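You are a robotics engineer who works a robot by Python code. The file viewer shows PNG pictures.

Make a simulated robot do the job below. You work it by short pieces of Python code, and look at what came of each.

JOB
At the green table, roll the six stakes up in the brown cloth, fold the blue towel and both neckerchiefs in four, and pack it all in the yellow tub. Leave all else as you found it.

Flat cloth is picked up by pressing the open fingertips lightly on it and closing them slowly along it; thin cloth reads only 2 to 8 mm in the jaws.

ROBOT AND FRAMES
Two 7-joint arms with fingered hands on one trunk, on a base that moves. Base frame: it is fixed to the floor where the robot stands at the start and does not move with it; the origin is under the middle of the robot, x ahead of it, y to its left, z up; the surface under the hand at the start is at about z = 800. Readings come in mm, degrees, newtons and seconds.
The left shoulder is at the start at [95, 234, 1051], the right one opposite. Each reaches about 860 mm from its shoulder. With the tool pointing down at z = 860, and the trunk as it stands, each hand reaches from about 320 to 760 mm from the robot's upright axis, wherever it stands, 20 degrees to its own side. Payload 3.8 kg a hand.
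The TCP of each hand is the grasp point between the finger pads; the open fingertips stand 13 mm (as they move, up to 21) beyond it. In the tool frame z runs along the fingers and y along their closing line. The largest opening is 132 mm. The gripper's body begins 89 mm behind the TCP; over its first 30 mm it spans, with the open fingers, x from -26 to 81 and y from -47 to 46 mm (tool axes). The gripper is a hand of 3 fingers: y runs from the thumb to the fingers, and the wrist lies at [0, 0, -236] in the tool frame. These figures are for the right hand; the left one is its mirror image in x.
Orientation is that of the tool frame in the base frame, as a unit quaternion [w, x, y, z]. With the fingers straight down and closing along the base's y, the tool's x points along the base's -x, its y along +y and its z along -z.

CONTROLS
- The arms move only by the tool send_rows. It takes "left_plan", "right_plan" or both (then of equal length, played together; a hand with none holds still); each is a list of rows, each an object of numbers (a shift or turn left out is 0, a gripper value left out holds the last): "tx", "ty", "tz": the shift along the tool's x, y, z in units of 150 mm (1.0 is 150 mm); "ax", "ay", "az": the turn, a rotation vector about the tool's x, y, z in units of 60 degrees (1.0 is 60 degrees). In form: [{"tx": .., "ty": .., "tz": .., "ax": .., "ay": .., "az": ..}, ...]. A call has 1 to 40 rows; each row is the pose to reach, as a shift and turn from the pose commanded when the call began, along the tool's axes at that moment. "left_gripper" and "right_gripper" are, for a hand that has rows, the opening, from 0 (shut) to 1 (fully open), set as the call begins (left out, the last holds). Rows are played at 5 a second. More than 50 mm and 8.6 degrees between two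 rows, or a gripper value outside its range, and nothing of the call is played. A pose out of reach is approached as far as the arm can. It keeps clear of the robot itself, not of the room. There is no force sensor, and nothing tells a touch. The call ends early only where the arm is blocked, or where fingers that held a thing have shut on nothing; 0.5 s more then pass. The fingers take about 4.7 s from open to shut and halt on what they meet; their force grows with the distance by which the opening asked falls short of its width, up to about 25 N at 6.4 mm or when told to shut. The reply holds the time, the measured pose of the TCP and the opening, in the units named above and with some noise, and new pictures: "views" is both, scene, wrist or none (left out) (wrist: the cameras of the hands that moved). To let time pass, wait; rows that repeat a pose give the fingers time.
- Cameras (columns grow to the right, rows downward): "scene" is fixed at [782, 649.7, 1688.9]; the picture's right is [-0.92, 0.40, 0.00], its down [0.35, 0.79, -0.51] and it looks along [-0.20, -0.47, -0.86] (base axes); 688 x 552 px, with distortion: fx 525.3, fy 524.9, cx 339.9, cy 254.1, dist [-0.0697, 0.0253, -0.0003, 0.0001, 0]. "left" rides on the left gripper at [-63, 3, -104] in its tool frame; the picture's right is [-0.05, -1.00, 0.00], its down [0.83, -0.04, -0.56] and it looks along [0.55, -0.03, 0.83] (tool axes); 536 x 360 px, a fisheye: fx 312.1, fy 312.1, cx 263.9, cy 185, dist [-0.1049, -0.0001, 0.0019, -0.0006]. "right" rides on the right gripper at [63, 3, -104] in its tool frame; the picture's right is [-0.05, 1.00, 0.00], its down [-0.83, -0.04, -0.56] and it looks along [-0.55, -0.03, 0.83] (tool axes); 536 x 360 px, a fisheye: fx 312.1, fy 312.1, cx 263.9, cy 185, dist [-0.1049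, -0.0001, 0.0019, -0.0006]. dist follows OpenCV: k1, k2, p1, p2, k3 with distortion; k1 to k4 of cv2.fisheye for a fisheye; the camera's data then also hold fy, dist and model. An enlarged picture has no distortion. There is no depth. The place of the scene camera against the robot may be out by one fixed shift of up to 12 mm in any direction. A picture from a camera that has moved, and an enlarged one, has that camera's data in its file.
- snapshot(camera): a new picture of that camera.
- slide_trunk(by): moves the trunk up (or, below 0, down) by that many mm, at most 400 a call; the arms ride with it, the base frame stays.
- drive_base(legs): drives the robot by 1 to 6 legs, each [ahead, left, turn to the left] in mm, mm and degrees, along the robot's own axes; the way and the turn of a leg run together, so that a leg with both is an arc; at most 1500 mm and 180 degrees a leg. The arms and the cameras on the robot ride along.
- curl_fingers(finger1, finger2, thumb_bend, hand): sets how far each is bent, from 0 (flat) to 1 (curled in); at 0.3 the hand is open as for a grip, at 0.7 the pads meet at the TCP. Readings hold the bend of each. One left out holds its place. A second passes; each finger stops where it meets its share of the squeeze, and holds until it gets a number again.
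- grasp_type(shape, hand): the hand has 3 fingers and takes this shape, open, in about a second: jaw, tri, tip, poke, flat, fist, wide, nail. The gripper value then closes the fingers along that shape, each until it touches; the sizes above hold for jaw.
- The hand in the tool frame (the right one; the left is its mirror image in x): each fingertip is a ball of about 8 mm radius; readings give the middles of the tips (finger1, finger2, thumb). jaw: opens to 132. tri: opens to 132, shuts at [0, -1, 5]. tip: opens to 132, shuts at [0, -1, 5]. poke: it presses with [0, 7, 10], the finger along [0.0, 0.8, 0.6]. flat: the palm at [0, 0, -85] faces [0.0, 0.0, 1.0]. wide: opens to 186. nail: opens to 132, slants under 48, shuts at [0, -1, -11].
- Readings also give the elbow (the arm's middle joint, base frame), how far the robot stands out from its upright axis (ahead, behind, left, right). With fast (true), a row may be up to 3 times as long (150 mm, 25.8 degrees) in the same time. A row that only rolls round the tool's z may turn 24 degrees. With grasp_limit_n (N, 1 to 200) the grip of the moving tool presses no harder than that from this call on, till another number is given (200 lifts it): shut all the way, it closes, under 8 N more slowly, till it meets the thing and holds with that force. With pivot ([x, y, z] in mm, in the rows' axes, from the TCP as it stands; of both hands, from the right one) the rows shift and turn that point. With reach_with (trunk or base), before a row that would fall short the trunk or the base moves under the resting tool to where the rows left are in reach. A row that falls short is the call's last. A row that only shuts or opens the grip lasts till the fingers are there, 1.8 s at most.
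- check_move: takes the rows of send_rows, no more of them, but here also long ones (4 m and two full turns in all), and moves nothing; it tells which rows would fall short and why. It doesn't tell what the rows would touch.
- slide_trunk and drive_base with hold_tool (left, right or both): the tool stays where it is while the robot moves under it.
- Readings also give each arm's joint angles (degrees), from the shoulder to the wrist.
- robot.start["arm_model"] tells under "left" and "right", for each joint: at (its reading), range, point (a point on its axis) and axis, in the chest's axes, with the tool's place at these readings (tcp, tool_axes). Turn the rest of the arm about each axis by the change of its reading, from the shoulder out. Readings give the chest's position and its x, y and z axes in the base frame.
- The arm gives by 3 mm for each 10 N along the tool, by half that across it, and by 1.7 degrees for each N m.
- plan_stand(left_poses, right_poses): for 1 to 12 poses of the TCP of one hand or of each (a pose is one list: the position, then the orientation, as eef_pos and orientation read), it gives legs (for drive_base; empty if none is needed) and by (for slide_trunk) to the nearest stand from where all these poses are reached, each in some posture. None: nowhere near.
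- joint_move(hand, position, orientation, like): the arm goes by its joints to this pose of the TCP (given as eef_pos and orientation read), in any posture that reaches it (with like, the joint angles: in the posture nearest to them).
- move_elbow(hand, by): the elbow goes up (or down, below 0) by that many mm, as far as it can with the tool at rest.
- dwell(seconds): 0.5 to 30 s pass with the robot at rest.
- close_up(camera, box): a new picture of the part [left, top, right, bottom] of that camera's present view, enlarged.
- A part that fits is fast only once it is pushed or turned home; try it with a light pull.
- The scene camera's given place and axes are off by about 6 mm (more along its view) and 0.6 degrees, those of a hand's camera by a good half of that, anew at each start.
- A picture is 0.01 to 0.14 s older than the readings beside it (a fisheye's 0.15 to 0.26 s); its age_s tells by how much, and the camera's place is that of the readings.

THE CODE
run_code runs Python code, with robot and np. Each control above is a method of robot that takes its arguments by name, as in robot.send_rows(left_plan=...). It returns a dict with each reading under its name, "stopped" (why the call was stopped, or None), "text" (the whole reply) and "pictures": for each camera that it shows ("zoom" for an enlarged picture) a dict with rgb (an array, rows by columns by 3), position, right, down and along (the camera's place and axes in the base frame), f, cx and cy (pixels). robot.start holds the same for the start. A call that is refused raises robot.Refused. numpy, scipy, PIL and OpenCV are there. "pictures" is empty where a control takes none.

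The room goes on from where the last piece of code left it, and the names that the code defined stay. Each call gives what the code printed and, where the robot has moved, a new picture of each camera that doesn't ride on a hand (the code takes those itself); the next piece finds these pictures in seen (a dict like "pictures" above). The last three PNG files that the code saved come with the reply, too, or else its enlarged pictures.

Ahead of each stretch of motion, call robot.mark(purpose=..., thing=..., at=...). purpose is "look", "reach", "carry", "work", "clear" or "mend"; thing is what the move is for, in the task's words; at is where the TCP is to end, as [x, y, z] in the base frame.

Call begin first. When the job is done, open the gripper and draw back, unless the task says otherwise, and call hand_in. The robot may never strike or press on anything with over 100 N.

Request:
begin()

```text
The code runs in /workdir/runs/start0.
clock: 0.0
left_eef_pos: [451.3, 195.0, 953.5]
left_orientation: [-0.001, 0.002, 1.0, -0.001]
left_width: 131.9
left_shape: jaw
left_bend: [0.3, 0.3, 0.3]
left_fingertips: [[-12.5, 73.5, 4.6], [11.9, 73.2, 5.1], [-0.1, -74.8, 4.2]]
left_joint angles: [123.9, 77.7, -69.4, 114.7, -69.9, 97.7, -22.9]
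left_elbow: [313.0, 456.1, 1140.0]
right_eef_pos: [344.7, -142.5, 1009.5]
right_orientation: [0.002, 0.003, 1.0, 0.003]
right_width: 131.9
right_shape: jaw
right_bend: [0.3, 0.3, 0.3]
right_fingertips: [[11.8, 73.5, 5.3], [-12.1, 74.0, 4.8], [-0.1, -74.7, 4.6]]
right_joint angles: [136.3, 74.9, -65.0, 127.9, 124.9, -98.2, -1.3]
right_elbow: [311.1, -434.9, 1184.1]
trunk travel left (down, up): [-344.0, 138.0]
robot x, y, heading: [1.0, 2.3, 0.1]
stands out: [540.0, 280.0, 520.0, 500.0]
chest position: [47.8, 0.0, 1042.9]
chest axes: [[0.8698, 0.0, -0.4935], [0.0, 1.0, 0.0], [0.4935, 0.0, 0.8698]]
at 0 s; pictures: scene
```

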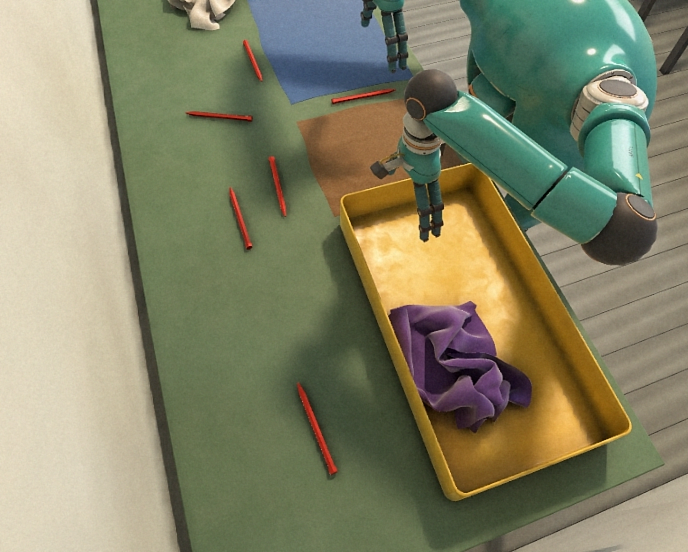

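```python
from PIL import Image
import cv2, json
print(robot.start.keys())
for k,v in robot.start.items():
    if k not in('pictures','text'): print(k,v)
S={}
for c in ['scene','left','right']:
    r=robot.snapshot(camera=c)
    p=r['pictures'][c]
    S[c]=p
    print(c,{k:v for k,v in p.items() if k!='rgb'})
    Image.fromarray(p['rgb']).resize((p['rgb'].shape[1]*2,p['rgb'].shape[0]*2),Image.LANCZOS).save(c+'.png')
```

```text
dict_keys(['stopped', 'text', 'clock', 'left_eef_pos', 'left_orientation', 'left_width', 'left_shape', 'left_bend', 'left_fingertips', 'left_joint angles', 'left_elbow', 'right_eef_pos', 'right_orientation', 'right_width', 'right_shape', 'right_bend', 'right_fingertips', 'right_joint angles', 'right_elbow', 'trunk travel left (down, up)', 'robot x, y, heading', 'stands out', 'chest position', 'chest axes', 'pictures', 'arm_model'])
stopped None
clock 0.0
left_eef_pos [451.3, 195.0, 953.5]
left_orientation [-0.001, 0.002, 1.0, -0.001]
left_width 131.9
left_shape jaw
left_bend [0.3, 0.3, 0.3]
left_fingertips [[-12.5, 73.5, 4.6], [11.9, 73.2, 5.1], [-0.1, -74.8, 4.2]]
left_joint angles [123.9, 77.7, -69.4, 114.7, -69.9, 97.7, -22.9]
left_elbow [313.0, 456.1, 1140.0]
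right_eef_pos [344.7, -142.5, 1009.5]
right_orientation [0.002, 0.003, 1.0, 0.003]
right_width 131.9
right_shape jaw
right_bend [0.3, 0.3, 0.3]
right_fingertips [[11.8, 73.5, 5.3], [-12.1, 74.0, 4.8], [-0.1, -74.7, 4.6]]
right_joint angles [136.3, 74.9, -65.0, 127.9, 124.9, -98.2, -1.3]
right_elbow [311.1, -434.9, 1184.1]
trunk travel left (down, up) [-344.0, 138.0]
robot x, y, heading [1.0, 2.3, 0.1]
stands out [540.0, 280.0, 520.0, 500.0]
chest position [47.8, 0.0, 1042.9]
chest axes [[0.8698, 0.0, -0.4935], [0.0, 1.0, 0.0], [0.4935, 0.0, 0.8698]]
arm_model {'left': {'at': [123.9, 77.66, -69.43, 114.72, -69.91, 97.68, -22.87], 'range': [[-66.0, 170.0], [-23.0, 147.0], [-147.0, 147.0], [2.0, 144.0], [-164.0, 164.0], [-115.0, 115.0], [-172.0, 172.0]], 'point': [[20.0, 173.9, 0.0], [36.9, 233.5, 30.4], [76.5, 306.1, 80.6], [183.0, 455.7, 215.0], [225.2, 380.6, 265.2], [278.8, 195.6, 327.2], [305.9, 195.4, 279.3]], 'axis': [[0.0, -0.9553, -0.2955], [-0.5578, -0.2453, 0.7929], [-0.4091, -0.75, -0.5198], [0.7759, 0.0138, -0.6307], [-0.265, 0.9144, -0.306], [0.8041, 0.3847, 0.4532], [-0.4919, 0.0026, 0.8706]], 'slides': [False, False, False, False, False, False, False], 'tcp': [395.1, 195.0, 121.4], 'tool_axes': [[-0.8706, 0.0043, -0.4919], [0.005, 1.0, -0.0001], [0.4919, -0.0026, -0.8706]]}, 'right': {'at': [136.34, 74.89, -65.01, 127.92, 124.91, -98.21, -1.27], 'range': [[-66.0, 170.0], [-23.0, 147.0], [-147.0, 147.0], [2.0, 144.0], [-164.0, 164.0], [-115.0, 115.0], [-172.0, 172.0]], 'point': [[20.0, -173.9, 0.0], [34.1, -232.5, 33.6], [69.8, -299.6, 93.5], [159.6, -434.9, 252.9], [167.5, -344.0, 293.1], [157.2, -144.1, 322.3], [184.5, -143.6, 274.5]], 'axis': [[0.0, -0.9553, 0.2955], [0.7235, -0.204, -0.6595], [0.3689, -0.6932, 0.6191], [-0.9023, -0.1071, 0.4176], [-0.0507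, 0.9883, 0.144], [0.8675, -0.0279, 0.4966], [0.497, 0.0075, -0.8677]], 'slides': [False, False, False, False, False, False, False], 'tcp': [274.7, -142.3, 117.2], 'tool_axes': [[-0.8678, 0.0058, -0.4969], [0.0013, 1.0, 0.0094], [0.497, 0.0075, -0.8677]]}}
scene {'position': array([ 782. ,  649.7, 1688.9]), 'right': array([-0.9159,  0.4015,  0.    ]), 'down': array([ 0.3455,  0.7882, -0.5093]), 'along': array([-0.2045, -0.4664, -0.8606]), 'f': 525.3, 'cx': 339.9, 'cy': 254.1, 'fy': 524.9, 'dist': array([-0.0697,  0.0253, -0.0003,  0.0001,  0.    ]), 'model': 'radial', 'age_s': 0.019}
left {'position': array([ 513.7,  198.9, 1057. ]), 'right': array([ 0.0481, -0.9989,  0.0026]), 'down': array([-0.8298, -0.0384,  0.5567]), 'along': array([-0.556 , -0.0289, -0.8307]), 'f': 312.1, 'cx': 263.9, 'cy': 185.0, 'fy': 312.1, 'dist': array([-1.049e-01, -1.000e-04,  1.900e-03, -6.000e-04]), 'model': 'fisheye', 'age_s': 0.222}
right {'position': array([ 281.4, -139.2, 1113.1]), 'right': array([0.0573, 0.9983, 0.0076]), 'down': array([ 0.8281, -0.0518,  0.5582]), 'along': array([ 0.5576, -0.0257, -0.8297]), 'f': 312.1, 'cx': 263.9, 'cy': 185.0, 'fy': 312.1, 'dist': array([-1.049e-01, -1.000e-04,  1.900e-03, -6.000e-04]), 'model': 'fisheye', 'age_s': 0.222}
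at 0 s; pictures: scene.png, left.png, right.png
```

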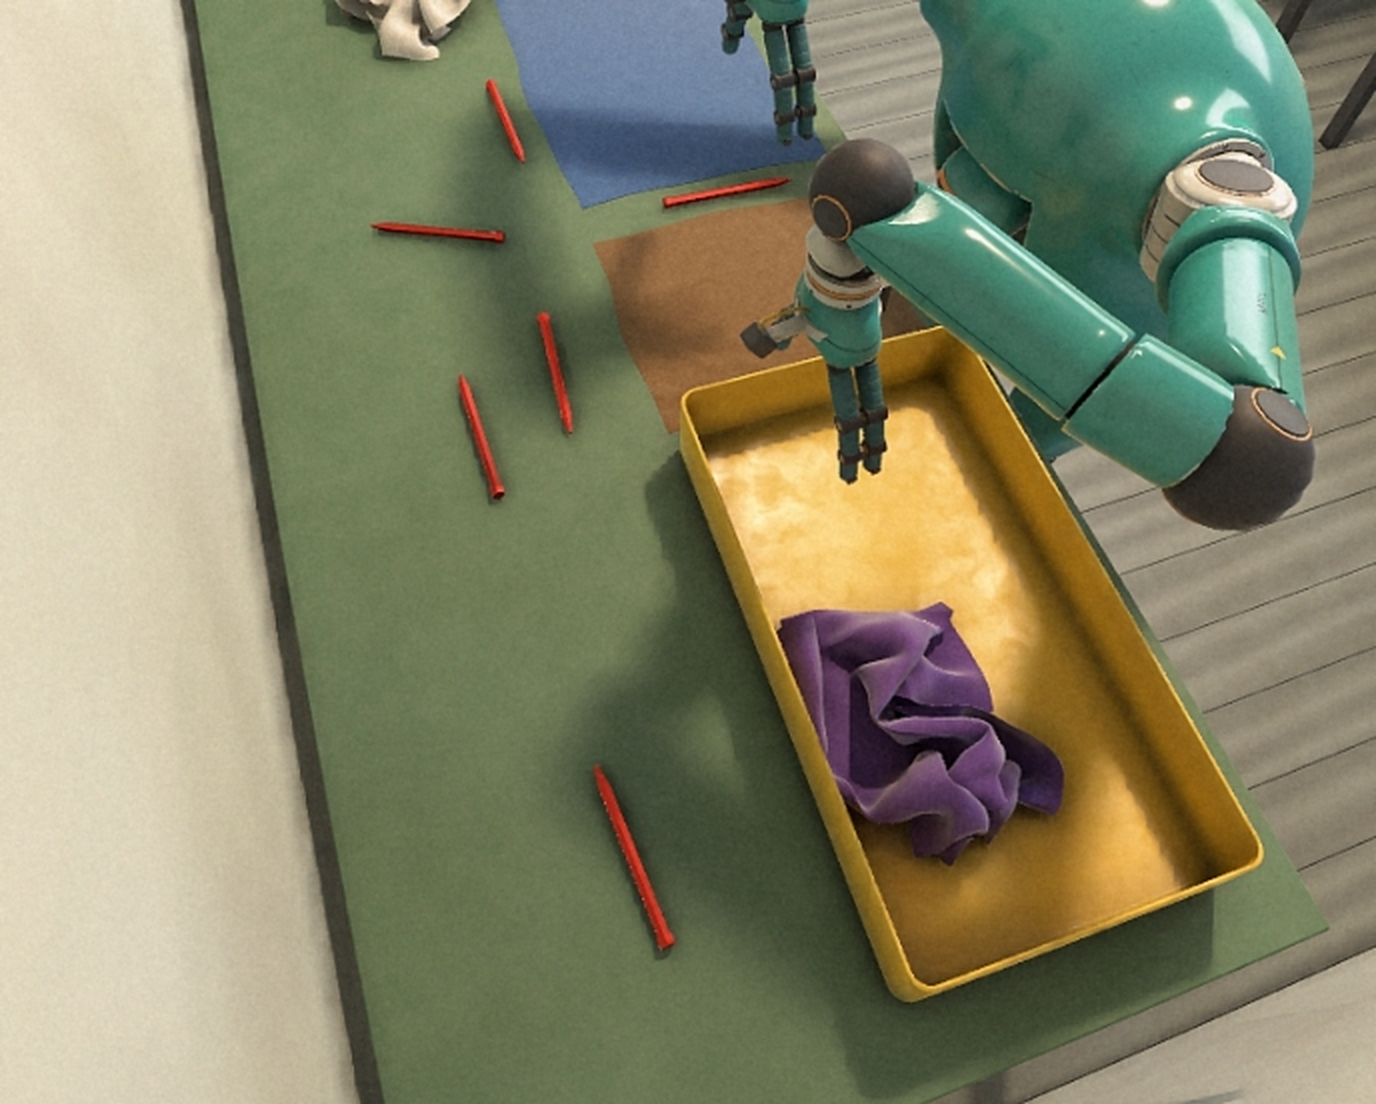

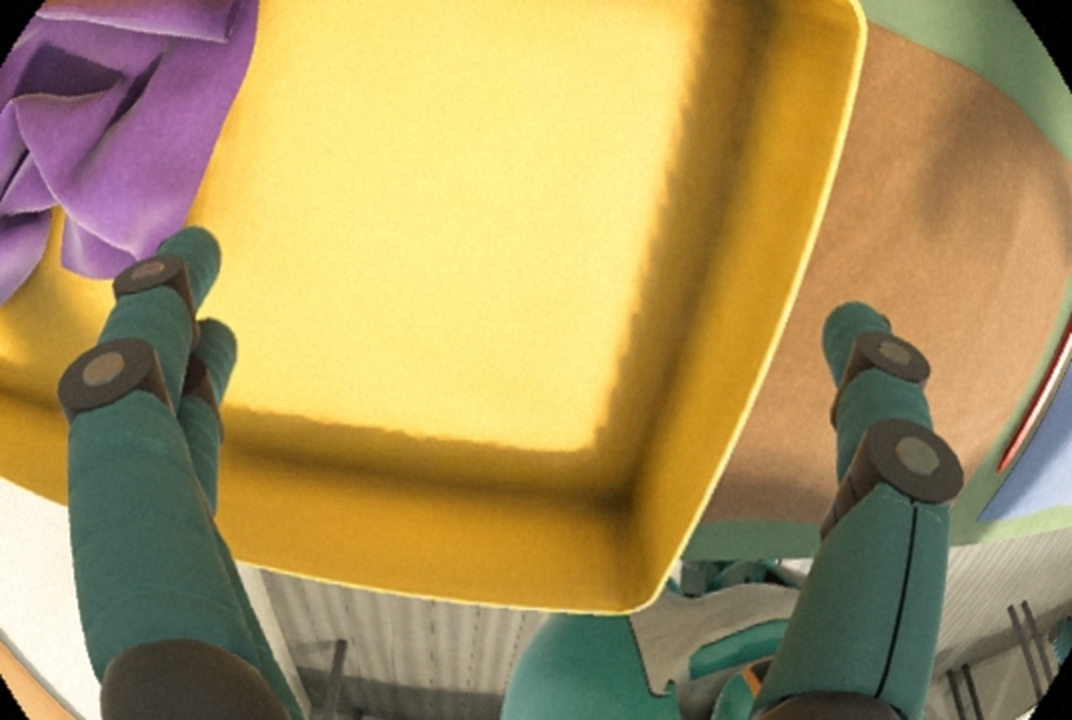

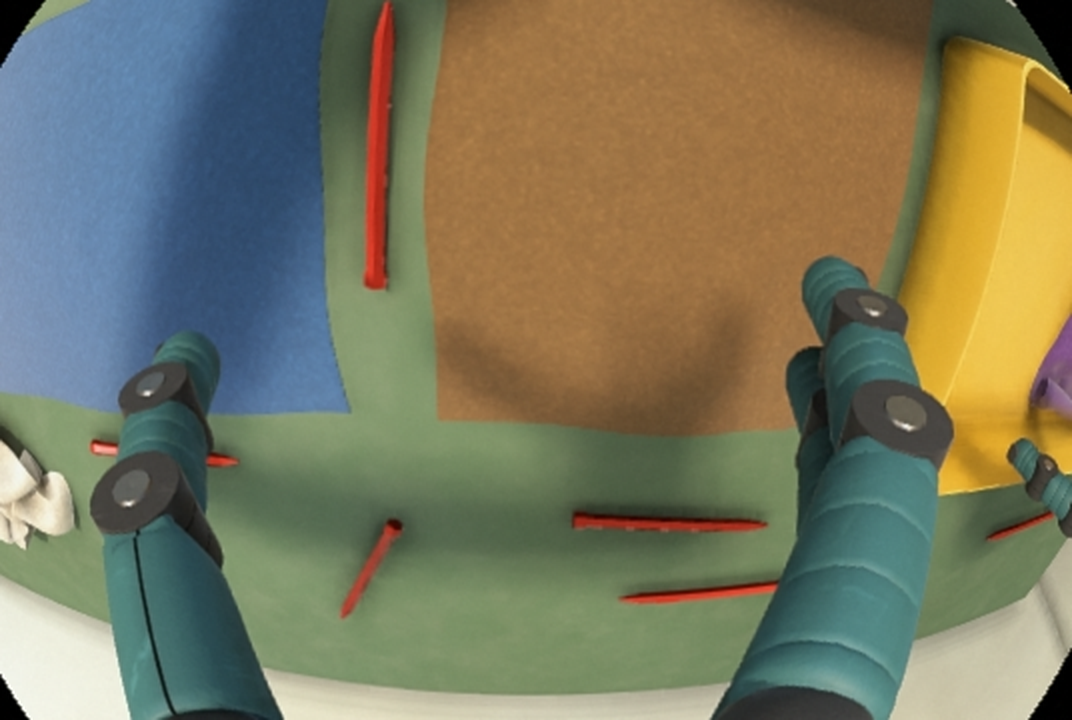

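```python
from PIL import ImageDraw
from scipy.spatial.transform import Rotation as Rot
def camR(p): return np.stack([p['right'],p['down'],p['along']],1)
def proj(p,P):
    P=np.asarray(P,float); sh=P.shape[:-1]; Q=(P.reshape(-1,3)-p['position'])@camR(p)
    fx=p['f']; fy=p.get('fy',fx); m=p.get('model',None); d=p.get('dist',None)
    z=Q[:,2]; 
    if m=='fisheye':
        r=np.hypot(Q[:,0],Q[:,1])+1e-9; th=np.arctan2(r,z)
        td=th*(1+d[0]*th**2+d[1]*th**4+d[2]*th**6+d[3]*th**8)
        x=Q[:,0]/r*td; y=Q[:,1]/r*td
        bad=th>1.25
    else:
        zz=np.where(z>1,z,1)
        x=Q[:,0]/zz; y=Q[:,1]/zz; bad=(z<=1)|(x*x+y*y>1.5)
        if d is not None and m is not None:
            r2=x*x+y*y; k=1+d[0]*r2+d[1]*r2**2+d[4]*r2**3
            x,y=x*k+2*d[2]*x*y+d[3]*(r2+2*x*x), y*k+d[2]*(r2+2*y*y)+2*d[3]*x*y
    u=fx*x+p['cx']; v=fy*y+p['cy']
    u[bad]=-1e4; v[bad]=-1e4
    return np.stack([u,v],-1).reshape(sh+(2,))
def ray(p,uv):
    uv=np.asarray(uv,float).reshape(-1,1,2)
    K=np.array([[p['f'],0,p['cx']],[0,p.get('fy',p['f']),p['cy']],[0,0,1.]])
    m=p.get('model',None)
    if m=='fisheye': n=cv2.fisheye.undistortPoints(uv,K,np.array(p['dist'],float))
    elif m is not None and p.get('dist') is not None: n=cv2.undistortPoints(uv,K,np.array(p['dist'],float))
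    else: n=cv2.undistortPoints(uv,K,np.zeros(5))
    n=n.reshape(-1,2); d=np.c_[n,np.ones(len(n))]@camR(p).T
    return d/np.linalg.norm(d,axis=1,keepdims=True)
def onz(p,uv,z=800):
    d=ray(p,uv); t=(z-p['position'][2])/d[:,2]
    return p['position']+d*t[:,None]
def ortho(p,x0,x1,y0,y1,z=800,s=1.0,grid=50,name=None,marks=None):
    # picture: up = +x, left = +y
    W=int((y1-y0)*s);H=int((x1-x0)*s)
    ys=y1-(np.arange(W)+.5)/s; xs=x1-(np.arange(H)+.5)/s
    X,Y=np.meshgrid(xs,ys,indexing='ij')
    uv=proj(p,np.stack([X,Y,np.full_like(X,z)],-1)).astype(np.float32)
    im=cv2.remap(np.ascontiguousarray(p['rgb']),uv[...,0],uv[...,1],cv2.INTER_CUBIC)
    I=Image.fromarray(im); 
    if grid:
        ov=Image.new('RGBA',I.size,(0,0,0,0)); D=ImageDraw.Draw(ov)
        for x in range(int(np.ceil(x0/grid))*grid,int(x1)+1,grid):
            v=(x1-x)*s; D.line([(0,v),(W,v)],fill=(255,255,255,50)); D.text((2,v-11),str(x),fill=(255,255,0,255))
        for y in range(int(np.ceil(y0/grid))*grid,int(y1)+1,grid):
            u=(y1-y)*s; D.line([(u,0),(u,H)],fill=(255,255,255,50)); D.text((u+2,2),str(y),fill=(255,255,0,255))
        if marks is not None:
            for m in marks:
                u=(y1-m[1])*s; v=(x1-m[0])*s; D.ellipse([u-3,v-3,u+3,v+3],outline=(0,255,255,255))
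        I=Image.alpha_composite(I.convert('RGBA'),ov).convert('RGB')
    if name: I.save(name)
    return I
ortho(S['scene'],150,1050,-900,800,s=0.9,name='o_scene.png')
ortho(S['right'],150,1050,-900,500,s=0.9,name='o_right.png')
ortho(S['left'],150,1050,-500,800,s=0.9,name='o_left.png')
```

```text
at 0 s; pictures: o_scene.png, o_right.png, o_left.png
```

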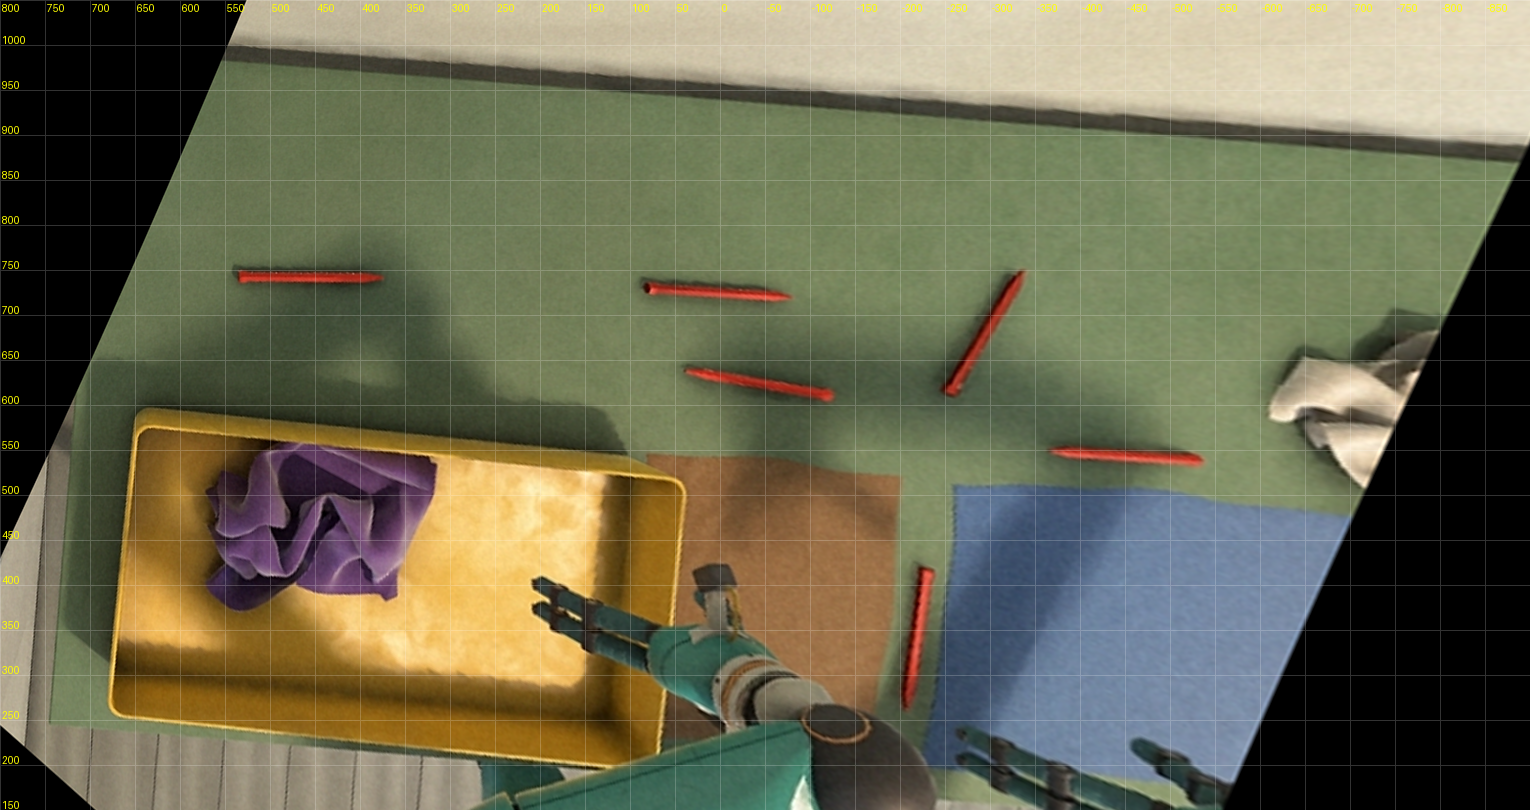

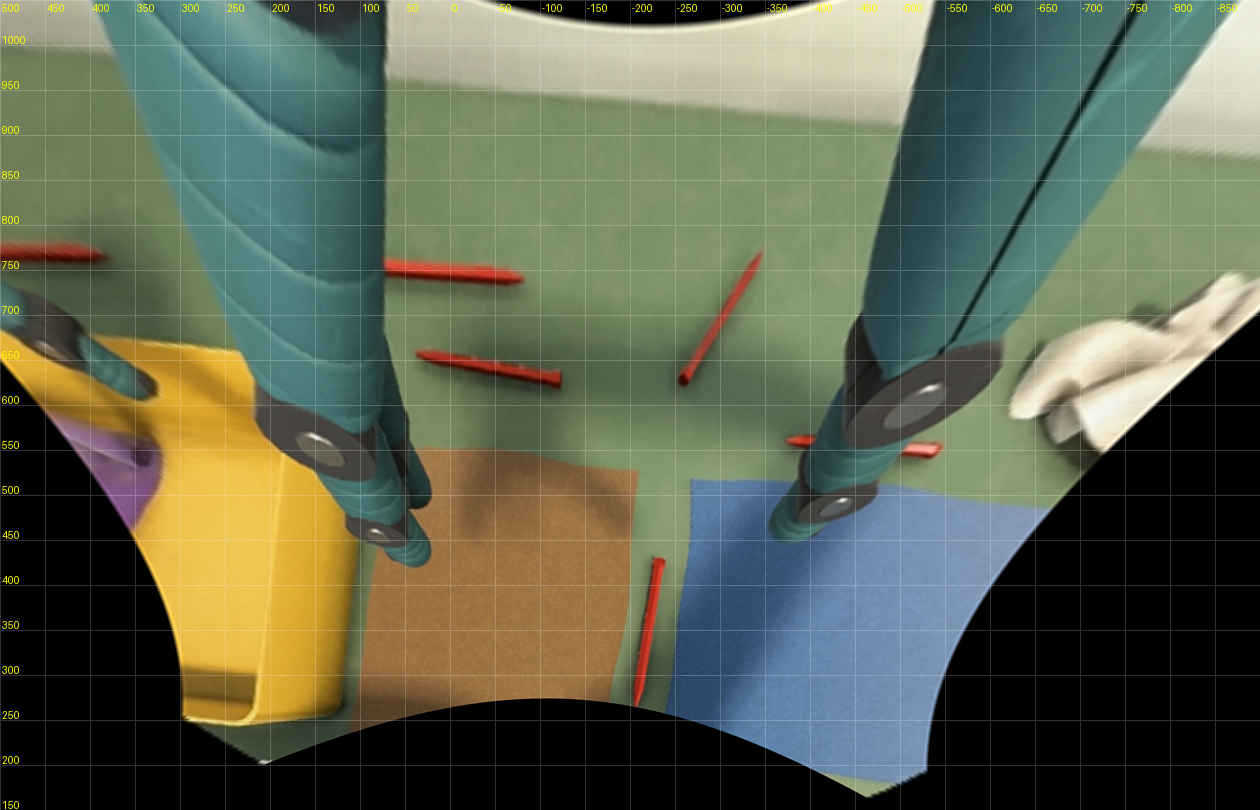

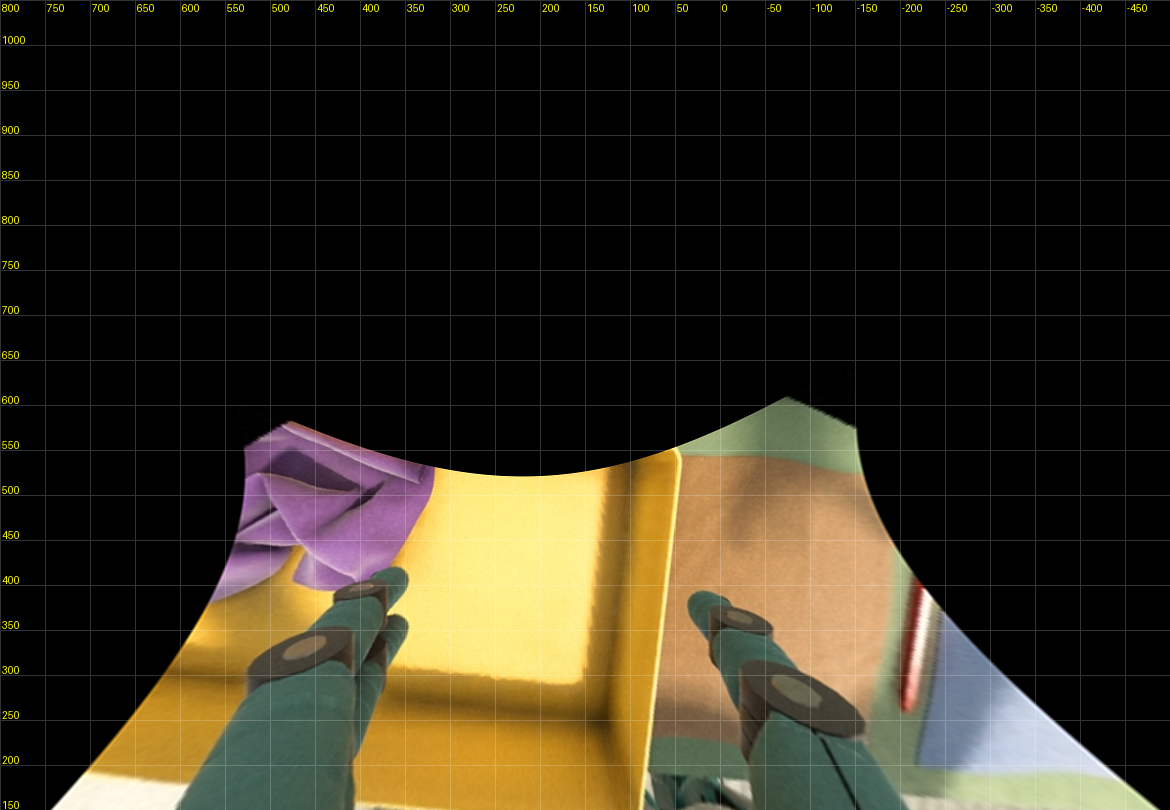

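```python
import time
def zoom(cam,box,name=None):
    r=robot.close_up(camera=cam,box=[int(b) for b in box]); p=r['pictures']['zoom']
    if name: Image.fromarray(p['rgb']).save(name)
    return p
z1=zoom('scene',[270,375,380,485],'z1.png'); print({k:v for k,v in z1.items() if k!='rgb'},z1['rgb'].shape)
z2=zoom('scene',[380,285,550,445],'z2.png')
z3=zoom('right',[130,0,260,160],'z3.png')
```

```text
{'position': array([ 782. ,  649.7, 1688.9]), 'right': array([-0.9159,  0.4015,  0.    ]), 'down': array([ 0.3455,  0.7882, -0.5093]), 'along': array([-0.2045, -0.4664, -0.8606]), 'f': 2546.4, 'cx': 417.2, 'cy': -588.9, 'age_s': 0.019} (548, 688, 3)
at 0 s; pictures: z1.png, z2.png, z3.png
```

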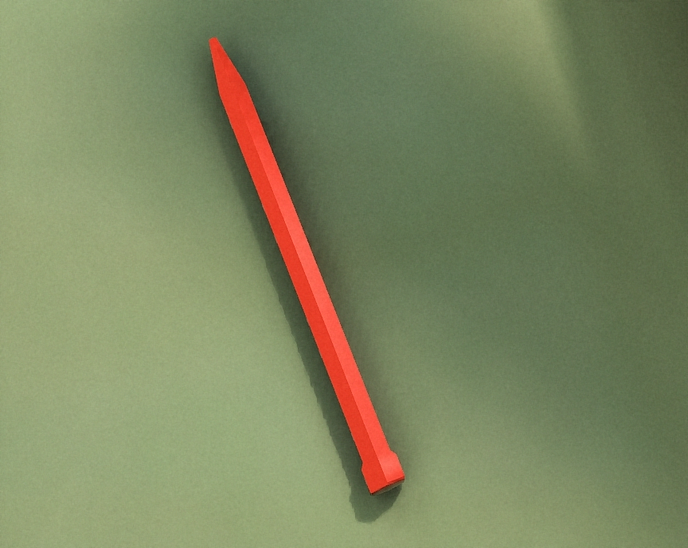

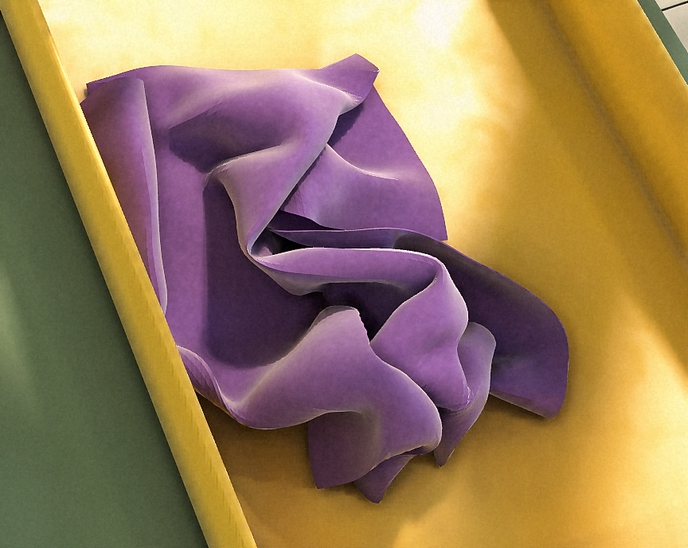

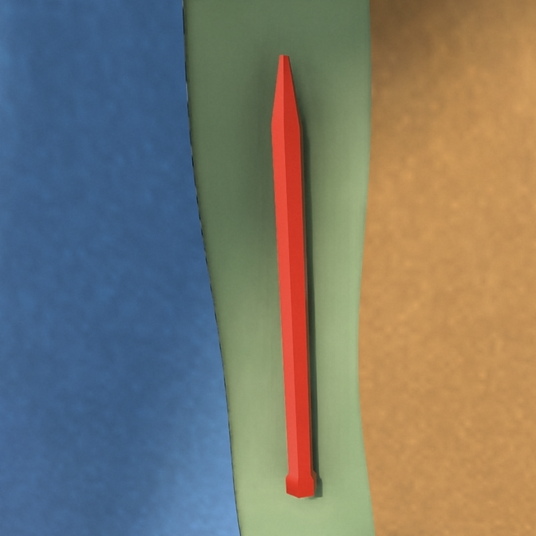

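```python
from scipy import ndimage as ndi
def redmask(rgb):
    r,g,b=[rgb[...,i].astype(float) for i in range(3)]
    return (r>1.9*g)&(r>1.9*b)&(r>70)
def zoom_at(cam,P,half,name=None,ref=None):
    ref=ref or S[cam]
    uv=proj(ref,np.array([P],float))[0]
    H,W=ref['rgb'].shape[:2]
    l=int(max(0,uv[0]-half));t=int(max(0,uv[1]-half));r=int(min(W,uv[0]+half));b=int(min(H,uv[1]+half))
    return zoom(cam,[l,t,r,b],name)
def stake_fit(p,P,z=805.5):
    m=redmask(p['rgb']); m=ndi.binary_opening(m,iterations=1); lab,n=ndi.label(m)
    uv=proj(p,np.array([P],float))[0]
    best=None
    for i in range(1,n+1):
        vv,uu=np.nonzero(lab==i)
        if len(uu)<80: continue
        d=np.min(np.hypot(uu-uv[0],vv-uv[1]))
        if best is None or d<best[0]: best=(d,uu,vv)
    _,uu,vv=best
    Q=onz(p,np.c_[uu,vv],z)[:,:2]; c=Q.mean(0); w,V=np.linalg.eigh(np.cov((Q-c).T)); a=V[:,1]; nrm=V[:,0]
    s=(Q-c)@a; t=(Q-c)@nrm; s0,s1=s.min(),s.max()
    w0=np.ptp(t[s<s0+8]); w1=np.ptp(t[s>s1-8])
    if w0<w1: a=-a; s=-s; s0,s1=s.min(),s.max()
    head=c+a*s0; tip=c+a*s1
    mid=np.abs(s-(s0+s1)/2)<20
    return dict(head=head,tip=tip,c=(head+tip)/2,L=s1-s0,w=np.ptp(t[mid]),ang=np.degrees(np.arctan2(a[1],a[0])))
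stk0={'A':(742,455),'B':(725,3),'C':(624,-43),'D':(680,-295),'E':(543,-450),'F':(342,-220)}
np.set_printoptions(precision=1,suppress=True)
ZS={}
for k,(x,y) in stk0.items():
    p=zoom_at('scene',(x,y,805),55); ZS[k]=p
    print(k,'scene',stake_fit(p,(x,y,805)))
ZR={}
for k in 'CDF':
    x,y=stk0[k]
    p=zoom_at('right',(x+10,y,805),85); ZR[k]=p
    print(k,'right',stake_fit(p,(x+10,y,805)))
zoom('scene',[140,0,300,110],'z1.png')
zoom('scene',[240,0,460,140],'z2.png')
zoom('right',[0,150,130,300],'z3.png')
```

```text
A scene {'head': array([742.6, 536.3]), 'tip': array([741. , 376.8]), 'c': array([741.8, 456.5]), 'L': np.float64(159.5054596628837), 'w': np.float64(10.112418488818697), 'ang': np.float64(-90.56206557164487)}
B scene {'head': array([730. ,  89.6]), 'tip': array([722. , -74.8]), 'c': array([726. ,   7.4]), 'L': np.float64(164.64144988355207), 'w': np.float64(9.45978377372833), 'ang': np.float64(-92.78484605119566)}
C scene {'head': array([ 610.8, -119.5]), 'tip': array([638.9,  44.5]), 'c': array([624.8, -37.5]), 'L': np.float64(166.40717332681703), 'w': np.float64(10.380126596106493), 'ang': np.float64(80.25003815737502)}
D scene {'head': array([ 612.2, -245.1]), 'tip': array([ 750.4, -329.3]), 'c': array([ 681.3, -287.2]), 'L': np.float64(161.75896888362615), 'w': np.float64(14.000132114072382), 'ang': np.float64(-31.344364167218416)}
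E scene {'head': array([ 541.7, -527.4]), 'tip': array([ 551.8, -357.7]), 'c': array([ 546.8, -442.6]), 'L': np.float64(170.03870387986615), 'w': np.float64(6.358888843238252), 'ang': np.float64(86.62073501827831)}
F scene {'head': array([ 421.8, -217.9]), 'tip': array([ 262.6, -199. ]), 'c': array([ 342.2, -208.4]), 'L': np.float64(160.29146418362444), 'w': np.float64(12.339006537487084), 'ang': np.float64(173.20190749776683)}
C right {'head': array([ 621.6, -123.5]), 'tip': array([651. ,  36.8]), 'c': array([636.3, -43.3]), 'L': np.float64(163.00324827504494), 'w': np.float64(14.336966041515506), 'ang': np.float64(79.58588111779834)}
D right {'head': array([ 619.1, -255.3]), 'tip': array([ 760.9, -341.6]), 'c': array([ 690. , -298.5]), 'L': np.float64(165.98376989630023), 'w': np.float64(8.186928559601151), 'ang': np.float64(-31.317311220449916)}
F right {'head': array([ 428.4, -231.2]), 'tip': array([ 266.1, -204.8]), 'c': array([ 347.2, -218. ]), 'L': np.float64(164.4832905588562), 'w': np.float64(10.211200542374307), 'ang': np.float64(170.78940276944937)}
at 0 s; pictures: z1.png, z2.png, z3.png
```

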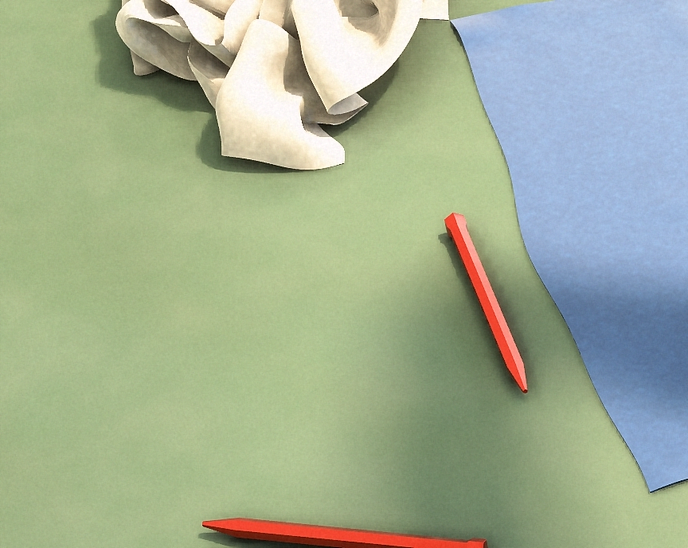

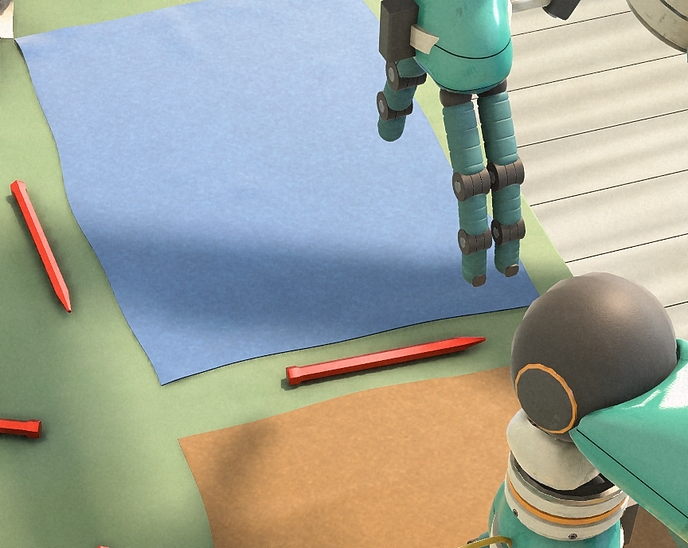

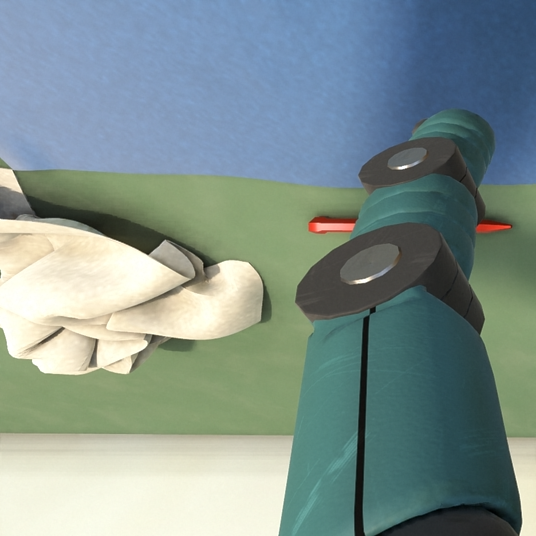

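```python
from scipy.spatial.transform import Slerp
def q2R(q): return Rot.from_quat([q[1],q[2],q[3],q[0]])
def R2q(R): x,y,z,w=R.as_quat(); return [float(w),float(x),float(y),float(z)]
def ori(phi,tilt=0,tdir=None):
    """tool down, tool y at heading phi; then the fingers lean by tilt towards heading tdir (default: phi)"""
    f=np.radians(phi); y=np.array([np.cos(f),np.sin(f),0]); z=np.array([0,0,-1.]); x=np.cross(y,z)
    R=Rot.from_matrix(np.stack([x,y,z],1))
    if tilt:
        d=np.radians(phi if tdir is None else tdir); dv=np.array([np.cos(d),np.sin(d),0])
        R=Rot.from_rotvec(np.cross(z,dv)*np.radians(tilt))*R
    return R
LAST=dict(robot.start)
CMD={h:(np.array(LAST[h+'_eef_pos'],float),q2R(LAST[h+'_orientation'])) for h in('left','right')}
def meas(h,r=None):
    r=r or LAST; return np.array(r[h+'_eef_pos'],float),q2R(r[h+'_orientation'])
def mkrows(h,poses,base=None):
    p0,R0=base or CMD[h]; rows=[]
    for p,R in poses:
        t=R0.inv().apply(np.asarray(p,float)-p0)/150; a=np.degrees((R0.inv()*R).as_rotvec())/60
        rows.append(dict(tx=float(t[0]),ty=float(t[1]),tz=float(t[2]),ax=float(a[0]),ay=float(a[1]),az=float(a[2])))
    return rows
def chk(h,poses):
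    try:
        r=robot.check_move(**{h+'_plan':mkrows(h,poses)}); return r['text']
    except robot.Refused as e: return 'REFUSED '+str(e)
for k,h,phi in[('A','left',179),('B','left',177),('B','right',177),('C','left',170),('C','right',170),('D','right',239),('D','right',59),('E','right',177),('F','right',82)]:
    x,y=stk0[k]
    print(k,h,phi,chk(h,[((x+8,y,900),ori(phi)),((x+8,y,805),ori(phi))]))
    print()
print(robot.plan_stand(left_poses=[[750,450,805]+R2q(ori(179)),[460,-50,815]+R2q(ori(175))])['text'])
```

```text
A left 179 left hand would fall short: row 1, 2 (row 1: the arm is stretched; short by 84.0 mm and 18.0 degrees; no clear posture reaches the last pose from here; it does with the base 200.0 mm ahead and 0.0 to the left; with reach_with the robot looks for a place from which the rows are in reach)
left fingertips at the last pose, as now bent (base frame): [[676.0, 468.0, 800.0], [676.0, 444.0, 800.0], [825.0, 454.0, 801.0]]

B left 177 left hand would fall short: row 1, 2 (row 1: the arm is stretched; short by 67.0 mm and 17.0 degrees; no clear posture reaches the last pose from here; it does with the base 100.0 mm ahead and 0.0 to the left and the trunk moved by -150.0; it does with the tool turned by [-2.0, -30.0, 0.0] degrees about the base axes; with reach_with the robot looks for a place from which the rows are in reach)
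left fingertips at the last pose, as now bent (base frame): [[660.0, 19.0, 800.0], [659.0, -5.0, 800.0], [808.0, -1.0, 801.0]]

B right 177 right hand would fall short: row 1, 2 (row 1: the arm is stretched; short by 68.0 mm and 14.0 degrees; no clear posture reaches the last pose from here; it does with the base 100.0 mm ahead and 0.0 to the left and the trunk moved by -150.0; it does with the tool turned by [-2.0, -30.0, 0.0] degrees about the base axes; with reach_with the robot looks for a place from which the rows are in reach)
right fingertips at the last pose, as now bent (base frame): [[658.0, -4.0, 800.0], [660.0, 20.0, 800.0], [808.0, 0.0, 801.0]]

C left 170 every row is in reach
left fingertips at the last pose, as now bent (base frame): [[561.0, -18.0, 800.0], [557.0, -42.0, 800.0], [706.0, -56.0, 801.0]]

C right 170 every row is in reach
right fingertips at the last pose, as now bent (base frame): [[557.0, -41.0, 800.0], [561.0, -18.0, 800.0], [706.0, -55.0, 801.0]]

D right 239 right hand would fall short: row 1, 2 (row 1: joint 7 at its end (1 is at the shoulder); short by 81.0 mm and 31.0 degrees; another posture of the arm reaches the last pose; with reach_with the robot looks for a place from which the rows are in reach)
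right fingertips at the last pose, as now bent (base frame): [[660.0, -364.0, 800.0], [640.0, -352.0, 800.0], [727.0, -230.0, 801.0]]

D right 59 every row is in reach
right fingertips at the last pose, as now bent (base frame): [[716.0, -225.0, 800.0], [736.0, -237.0, 800.0], [649.0, -359.0, 801.0]]

E right 177 every row is in reach
right fingertips at the last pose, as now bent (base frame): [[476.0, -458.0, 799.0], [478.0, -434.0, 799.0], [626.0, -453.0, 800.0]]

F right 82 every row is in reach
right fingertips at the last pose, as now bent (base frame): [[348.0, -144.0, 800.0], [372.0, -148.0, 800.0], [340.0, -294.0, 801.0]]

legs: [[150.0, 0.0, 0.0], [0.0, 0.0, -15.0]]
by: 100.0
at 0 s; pictures: scene
```

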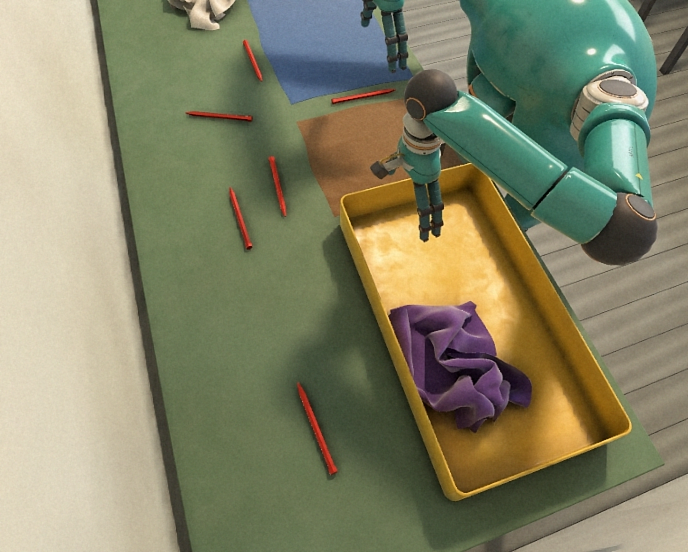

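```python
za=zoom('left',[230,230,470,360],'z1.png')
zb=zoom('scene',[400,0,688,280],'z2.png')
for P in ([735,5,805],[750,450,805]):
    for h in ('left',):
        r=robot.plan_stand(left_poses=[P+R2q(ori(177))]); print(P,r['text'])
print(robot.plan_stand(left_poses=[[735,5,805]+R2q(ori(177)),[750,450,805]+R2q(ori(177)),[450,-50,815]+R2q(ori(175))],right_poses=[[690,-295,805]+R2q(ori(59)),[450,-50,815]+R2q(ori(175))])['text'])
```

```text
[735, 5, 805] legs: [[0.0, 0.0, -60.0]]
by: 0.0
[750, 450, 805] legs: [[75.0, 300.0, 0.0], [0.0, 0.0, -30.0]]
by: 0.0
legs: [[150.0, 0.0, 0.0], [0.0, 0.0, -15.0]]
by: 100.0
at 0 s; pictures: scene, z1.png, z2.png
```

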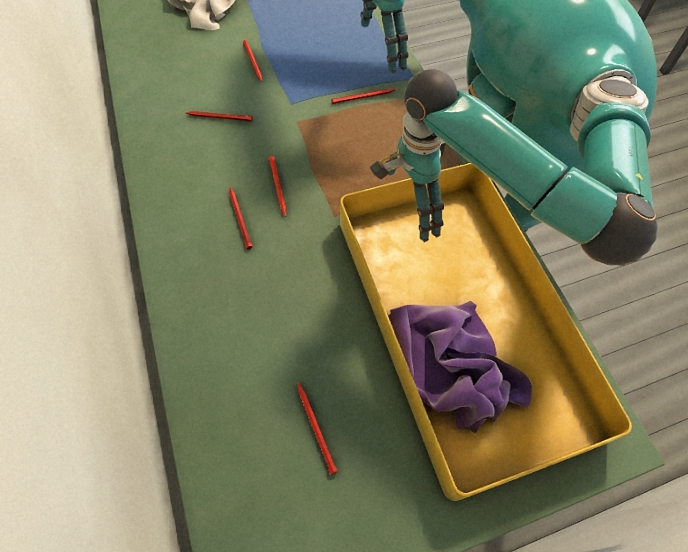

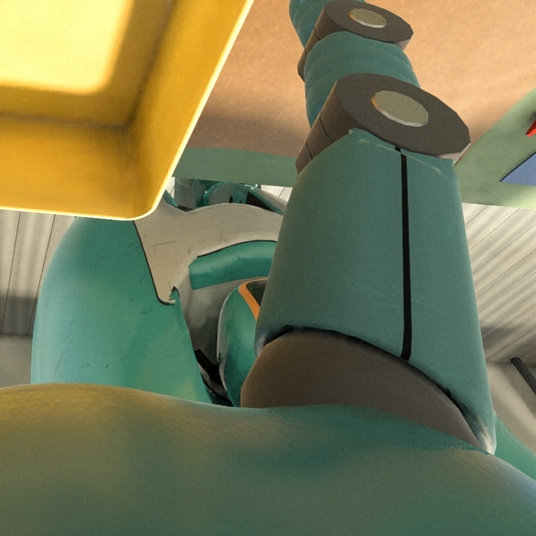

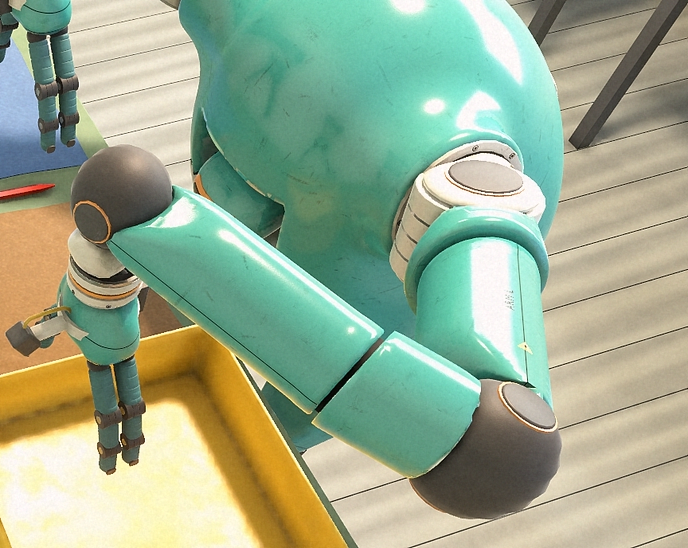

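```python
def tri(obs):
    A=np.zeros((3,3));b=np.zeros(3)
    L=[]
    for p,uv in obs:
        d=ray(p,uv)[0]; M=np.eye(3)-np.outer(d,d); A+=M; b+=M@p['position']; L.append((p['position'],M))
    X=np.linalg.solve(A,b); return X,[float(np.linalg.norm(M@(X-o))) for o,M in L]
for a in [(170,302),(135,222),(190,262),(60,240),(235,290)]:
    d=ray(za,a)[0]; print(a,[ (za['position']+d*(x-za['position'][0])/d[0]).round() for x in (150,100,50,0)])
for b in [(283,205),(275,245),(200,115),(195,165),(330,437),(300,452)]:
    d=ray(zb,b)[0]; print('s',b,[ (zb['position']+d*(x-zb['position'][0])/d[0]).round() for x in (150,100,50,0)])
print(onz(za,[(180,176),(290,186),(470,206)]))
AM=robot.start['arm_model']
def chest(r=None):
    r=r or LAST; return np.array(r['chest position'],float),np.array(r['chest axes'],float).T
def fk(h,q,ch=None,full=False):
    m=AM[h]; cp,cR=ch or chest(); R=np.eye(3); t=np.zeros(3); pts=[]
    for i in range(7):
        a=np.array(m['axis'][i]); a=a/np.linalg.norm(a); o=np.array(m['point'][i])
        pts.append(R@o+t)
        Ri=Rot.from_rotvec(a*np.radians(q[i]-m['at'][i])).as_matrix()
        t=R@(o-Ri@o)+t; R=R@Ri
    p=cp+cR@(R@np.array(m['tcp'])+t); Rt=cR@R@np.array(m['tool_axes']).T
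    if full: return p,Rt,[cp+cR@x for x in pts]
    return p,Rt
for h in('left','right'):
    p,R,pts=fk(h,LAST[h+'_joint angles'],full=True); print(p,R.round(2),np.array(pts))
```

```text
(170, 302) [array([150.,  92., 887.]), array([100.,  77., 864.]), array([ 50.,  63., 840.]), array([  0.,  48., 817.])]
(135, 222) [array([150., 109., 819.]), array([100.,  97., 786.]), array([ 50.,  85., 754.]), array([  0.,  73., 721.])]
(190, 262) [array([150.,  68., 855.]), array([100.,  50., 827.]), array([ 50.,  32., 799.]), array([  0.,  14., 771.])]
(60, 240) [array([150., 178., 838.]), array([100., 175., 808.]), array([ 50., 172., 778.]), array([  0., 169., 748.])]
(235, 290) [array([150.,  37., 877.]), array([100.,  15., 852.]), array([ 50.,  -7., 827.]), array([  0., -30., 803.])]
s (283, 205) [array([150.,  71., 960.]), array([100.,  26., 902.]), array([ 50., -20., 845.]), array([  0., -66., 787.])]
s (275, 245) [array([150.,  81., 912.]), array([100.,  36., 851.]), array([ 50.,  -9., 789.]), array([  0., -54., 728.])]
s (200, 115) [array([150., -91., 953.]), array([ 100., -150.,  895.]), array([  50., -208.,  837.]), array([   0., -267.,  779.])]
s (195, 165) [array([150., -77., 894.]), array([ 100., -135.,  831.]), array([  50., -193.,  768.]), array([   0., -250.,  705.])]
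s (330, 437) [array([150., 257., 782.]), array([100., 225., 711.]), array([ 50., 194., 639.]), array([  0., 163., 567.])]
s (300, 452) [array([150., 232., 719.]), array([100., 199., 642.]), array([ 50., 166., 565.]), array([  0., 133., 488.])]
[[ 191.9   72.2  800. ]
 [ 182.4  -31.2  800. ]
 [ 160.6 -213.1  800. ]]
[451.5 195.2 953.8] [[-1.  0. -0.]
 [ 0.  1. -0.]
 [ 0. -0. -1.]] [[  65.2  173.9 1033. ]
 [  94.9  233.5 1051.1]
 [ 154.1  306.1 1075.3]
 [ 312.9  455.9 1139.6]
 [ 374.4  380.8 1162.5]
 [ 451.8  195.9 1190.2]
 [ 451.7  195.7 1135.1]]
[ 344.7 -142.3 1009.2] [[-1.  0.  0.]
 [ 0.  1.  0.]
 [-0.  0. -1.]] [[  65.2 -173.9 1033. ]
 [  94.  -232.5 1055.3]
 [ 154.7 -299.6 1089.7]
 [ 311.4 -435.  1184. ]
 [ 338.2 -344.1 1215. ]
 [ 343.8 -144.2 1245.6]
 [ 343.9 -143.7 1190.5]]
at 0 s; pictures: none, as the robot has not moved
```

```python
def ps(L=None,Rr=None):
    kw={}
    if L: kw['left_poses']=[list(map(float,p))+R2q(R) for p,R in L]
    if Rr: kw['right_poses']=[list(map(float,p))+R2q(R) for p,R in Rr]
    r=robot.plan_stand(**kw); return r.get('legs'),r.get('by')
for x in (700,730,760,800,850):
    print(x,ps([((x,234,805),ori(177))],[((x,-234,805),ori(177))]))
print('A+B',ps([((735,5,805),ori(177)),((750,450,805),ori(179))]))
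print('A,Bright',ps([((750,450,805),ori(179))],[((735,5,805),ori(177))]))
print('A+B+place',ps([((735,5,805),ori(177)),((750,450,805),ori(179)),((450,-50,815),ori(175))]))
print('A+place',ps([((750,450,805),ori(179)),((450,-50,815),ori(175))]))
for t in (10,15,20,25):
    print(t,chk('left',[((735,5,805),ori(177,t,-20))])[:200]); print(t,chk('left',[((750,450,805),ori(179,t,20))])[:200])
```

```text
700 ([[150.0, 0.0, 0.0]], 100.0)
730 ([[150.0, 0.0, 0.0]], 100.0)
760 ([[150.0, 0.0, 0.0]], 100.0)
800 (None, None)
850 (None, None)
A+B ([[75.0, 150.0, 0.0], [0.0, 0.0, -60.0]], 100.0)
A,Bright ([[150.0, 300.0, 0.0]], 100.0)
A+B+place ([[75.0, 150.0, 0.0], [0.0, 0.0, -60.0]], 100.0)
A+place ([[150.0, 0.0, 0.0], [0.0, 0.0, -15.0]], 100.0)
10 left hand would fall short: row 1 (row 1: the arm is stretched; short by 20.0 mm and 5.0 degrees; the last pose is in reach with the trunk moved by -200.0 mm; with reach_with the robot looks for a pla
10 left hand would fall short: row 1 (row 1: the arm is stretched; short by 33.0 mm and 7.0 degrees; no clear posture reaches the last pose from here; it does with the base 100.0 mm ahead and 0.0 to the 
15 every row is in reach
left fingertips at the last pose, as now bent (base frame): [[665.0, 19.0, 781.0], [664.0, -5.0, 783.0], [809.0, 1.0, 820.0]]
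15 left hand would fall short: row 1 (row 1: the arm is stretched; short by 7.0 mm and 2.0 degrees; the last pose is in reach with the trunk moved by -50.0 mm; with reach_with the robot looks for a place
20 every row is in reach
left fingertips at the last pose, as now bent (base frame): [[668.0, 19.0, 775.0], [666.0, -5.0, 778.0], [807.0, 2.0, 826.0]]
20 every row is in reach
left fingertips at the last pose, as now bent (base frame): [[682.0, 465.0, 778.0], [682.0, 441.0, 775.0], [823.0, 448.0, 825.0]]
25 every row is in reach
left fingertips at the last pose, as now bent (base frame): [[670.0, 18.0, 769.0], [669.0, -6.0, 772.0], [805.0, 3.0, 832.0]]
25 every row is in reach
left fingertips at the last pose, as now bent (base frame): [[684.0, 466.0, 773.0], [684.0, 442.0, 769.0], [821.0, 447.0, 831.0]]
at 0 s; pictures: scene
```

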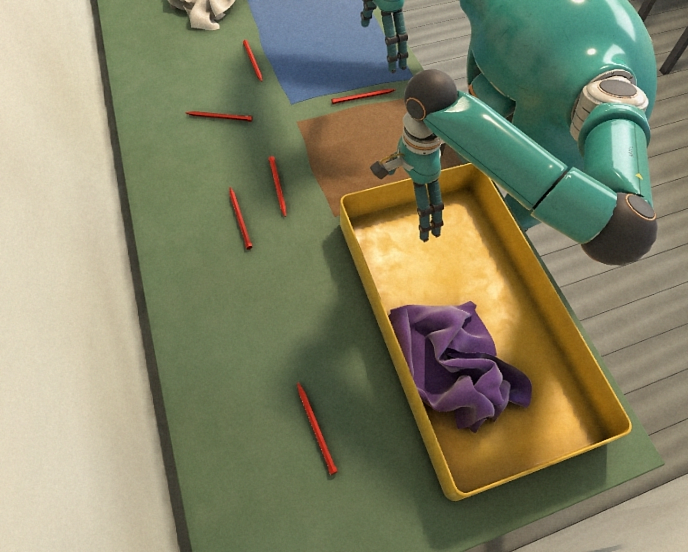

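```python
def tipsW(h,r=None):
    r=r or LAST; p,R=meas(h,r); return p+R.apply(np.array(r[h+'_fingertips'],float))
def draw_balls(p,pts,name,rad=8,scale=2):
    I=Image.fromarray(p['rgb']).resize((p['rgb'].shape[1]*scale,p['rgb'].shape[0]*scale),Image.LANCZOS); D=ImageDraw.Draw(I)
    for X in pts:
        d=X-p['position']; d/=np.linalg.norm(d); a=np.cross(d,[0.3,0.5,0.8]); a/=np.linalg.norm(a); b=np.cross(d,a)
        t=np.linspace(0,2*np.pi,40); C=X+rad*(np.outer(np.cos(t),a)+np.outer(np.sin(t),b))
        uv=(proj(p,C)+.5)*scale; D.line([tuple(x) for x in uv],fill=(255,0,255),width=1)
    if name: I.save(name)
    return I
ims=[]
for h in('left','right'):
    T=tipsW(h); 
    for pts in (T[:2],T[2:]):
        p=zoom_at(h,pts.mean(0),55); ims.append(draw_balls(p,T,None,scale=1))
W=Image.new('RGB',(1072,1072))
for i,im in enumerate(ims): W.paste(im,((i%2)*536,(i//2)*536))
W.save('a.png')
ims=[]
for h in('left','right'):
    T=tipsW(h); p=zoom_at('scene',T.mean(0),55); ims.append(draw_balls(p,T,None,scale=1))
W=Image.new('RGB',(1376,552))
for i,im in enumerate(ims): W.paste(im,(i*688,0))
W.save('b.png')
```

```text
at 0 s; pictures: a.png, b.png
```

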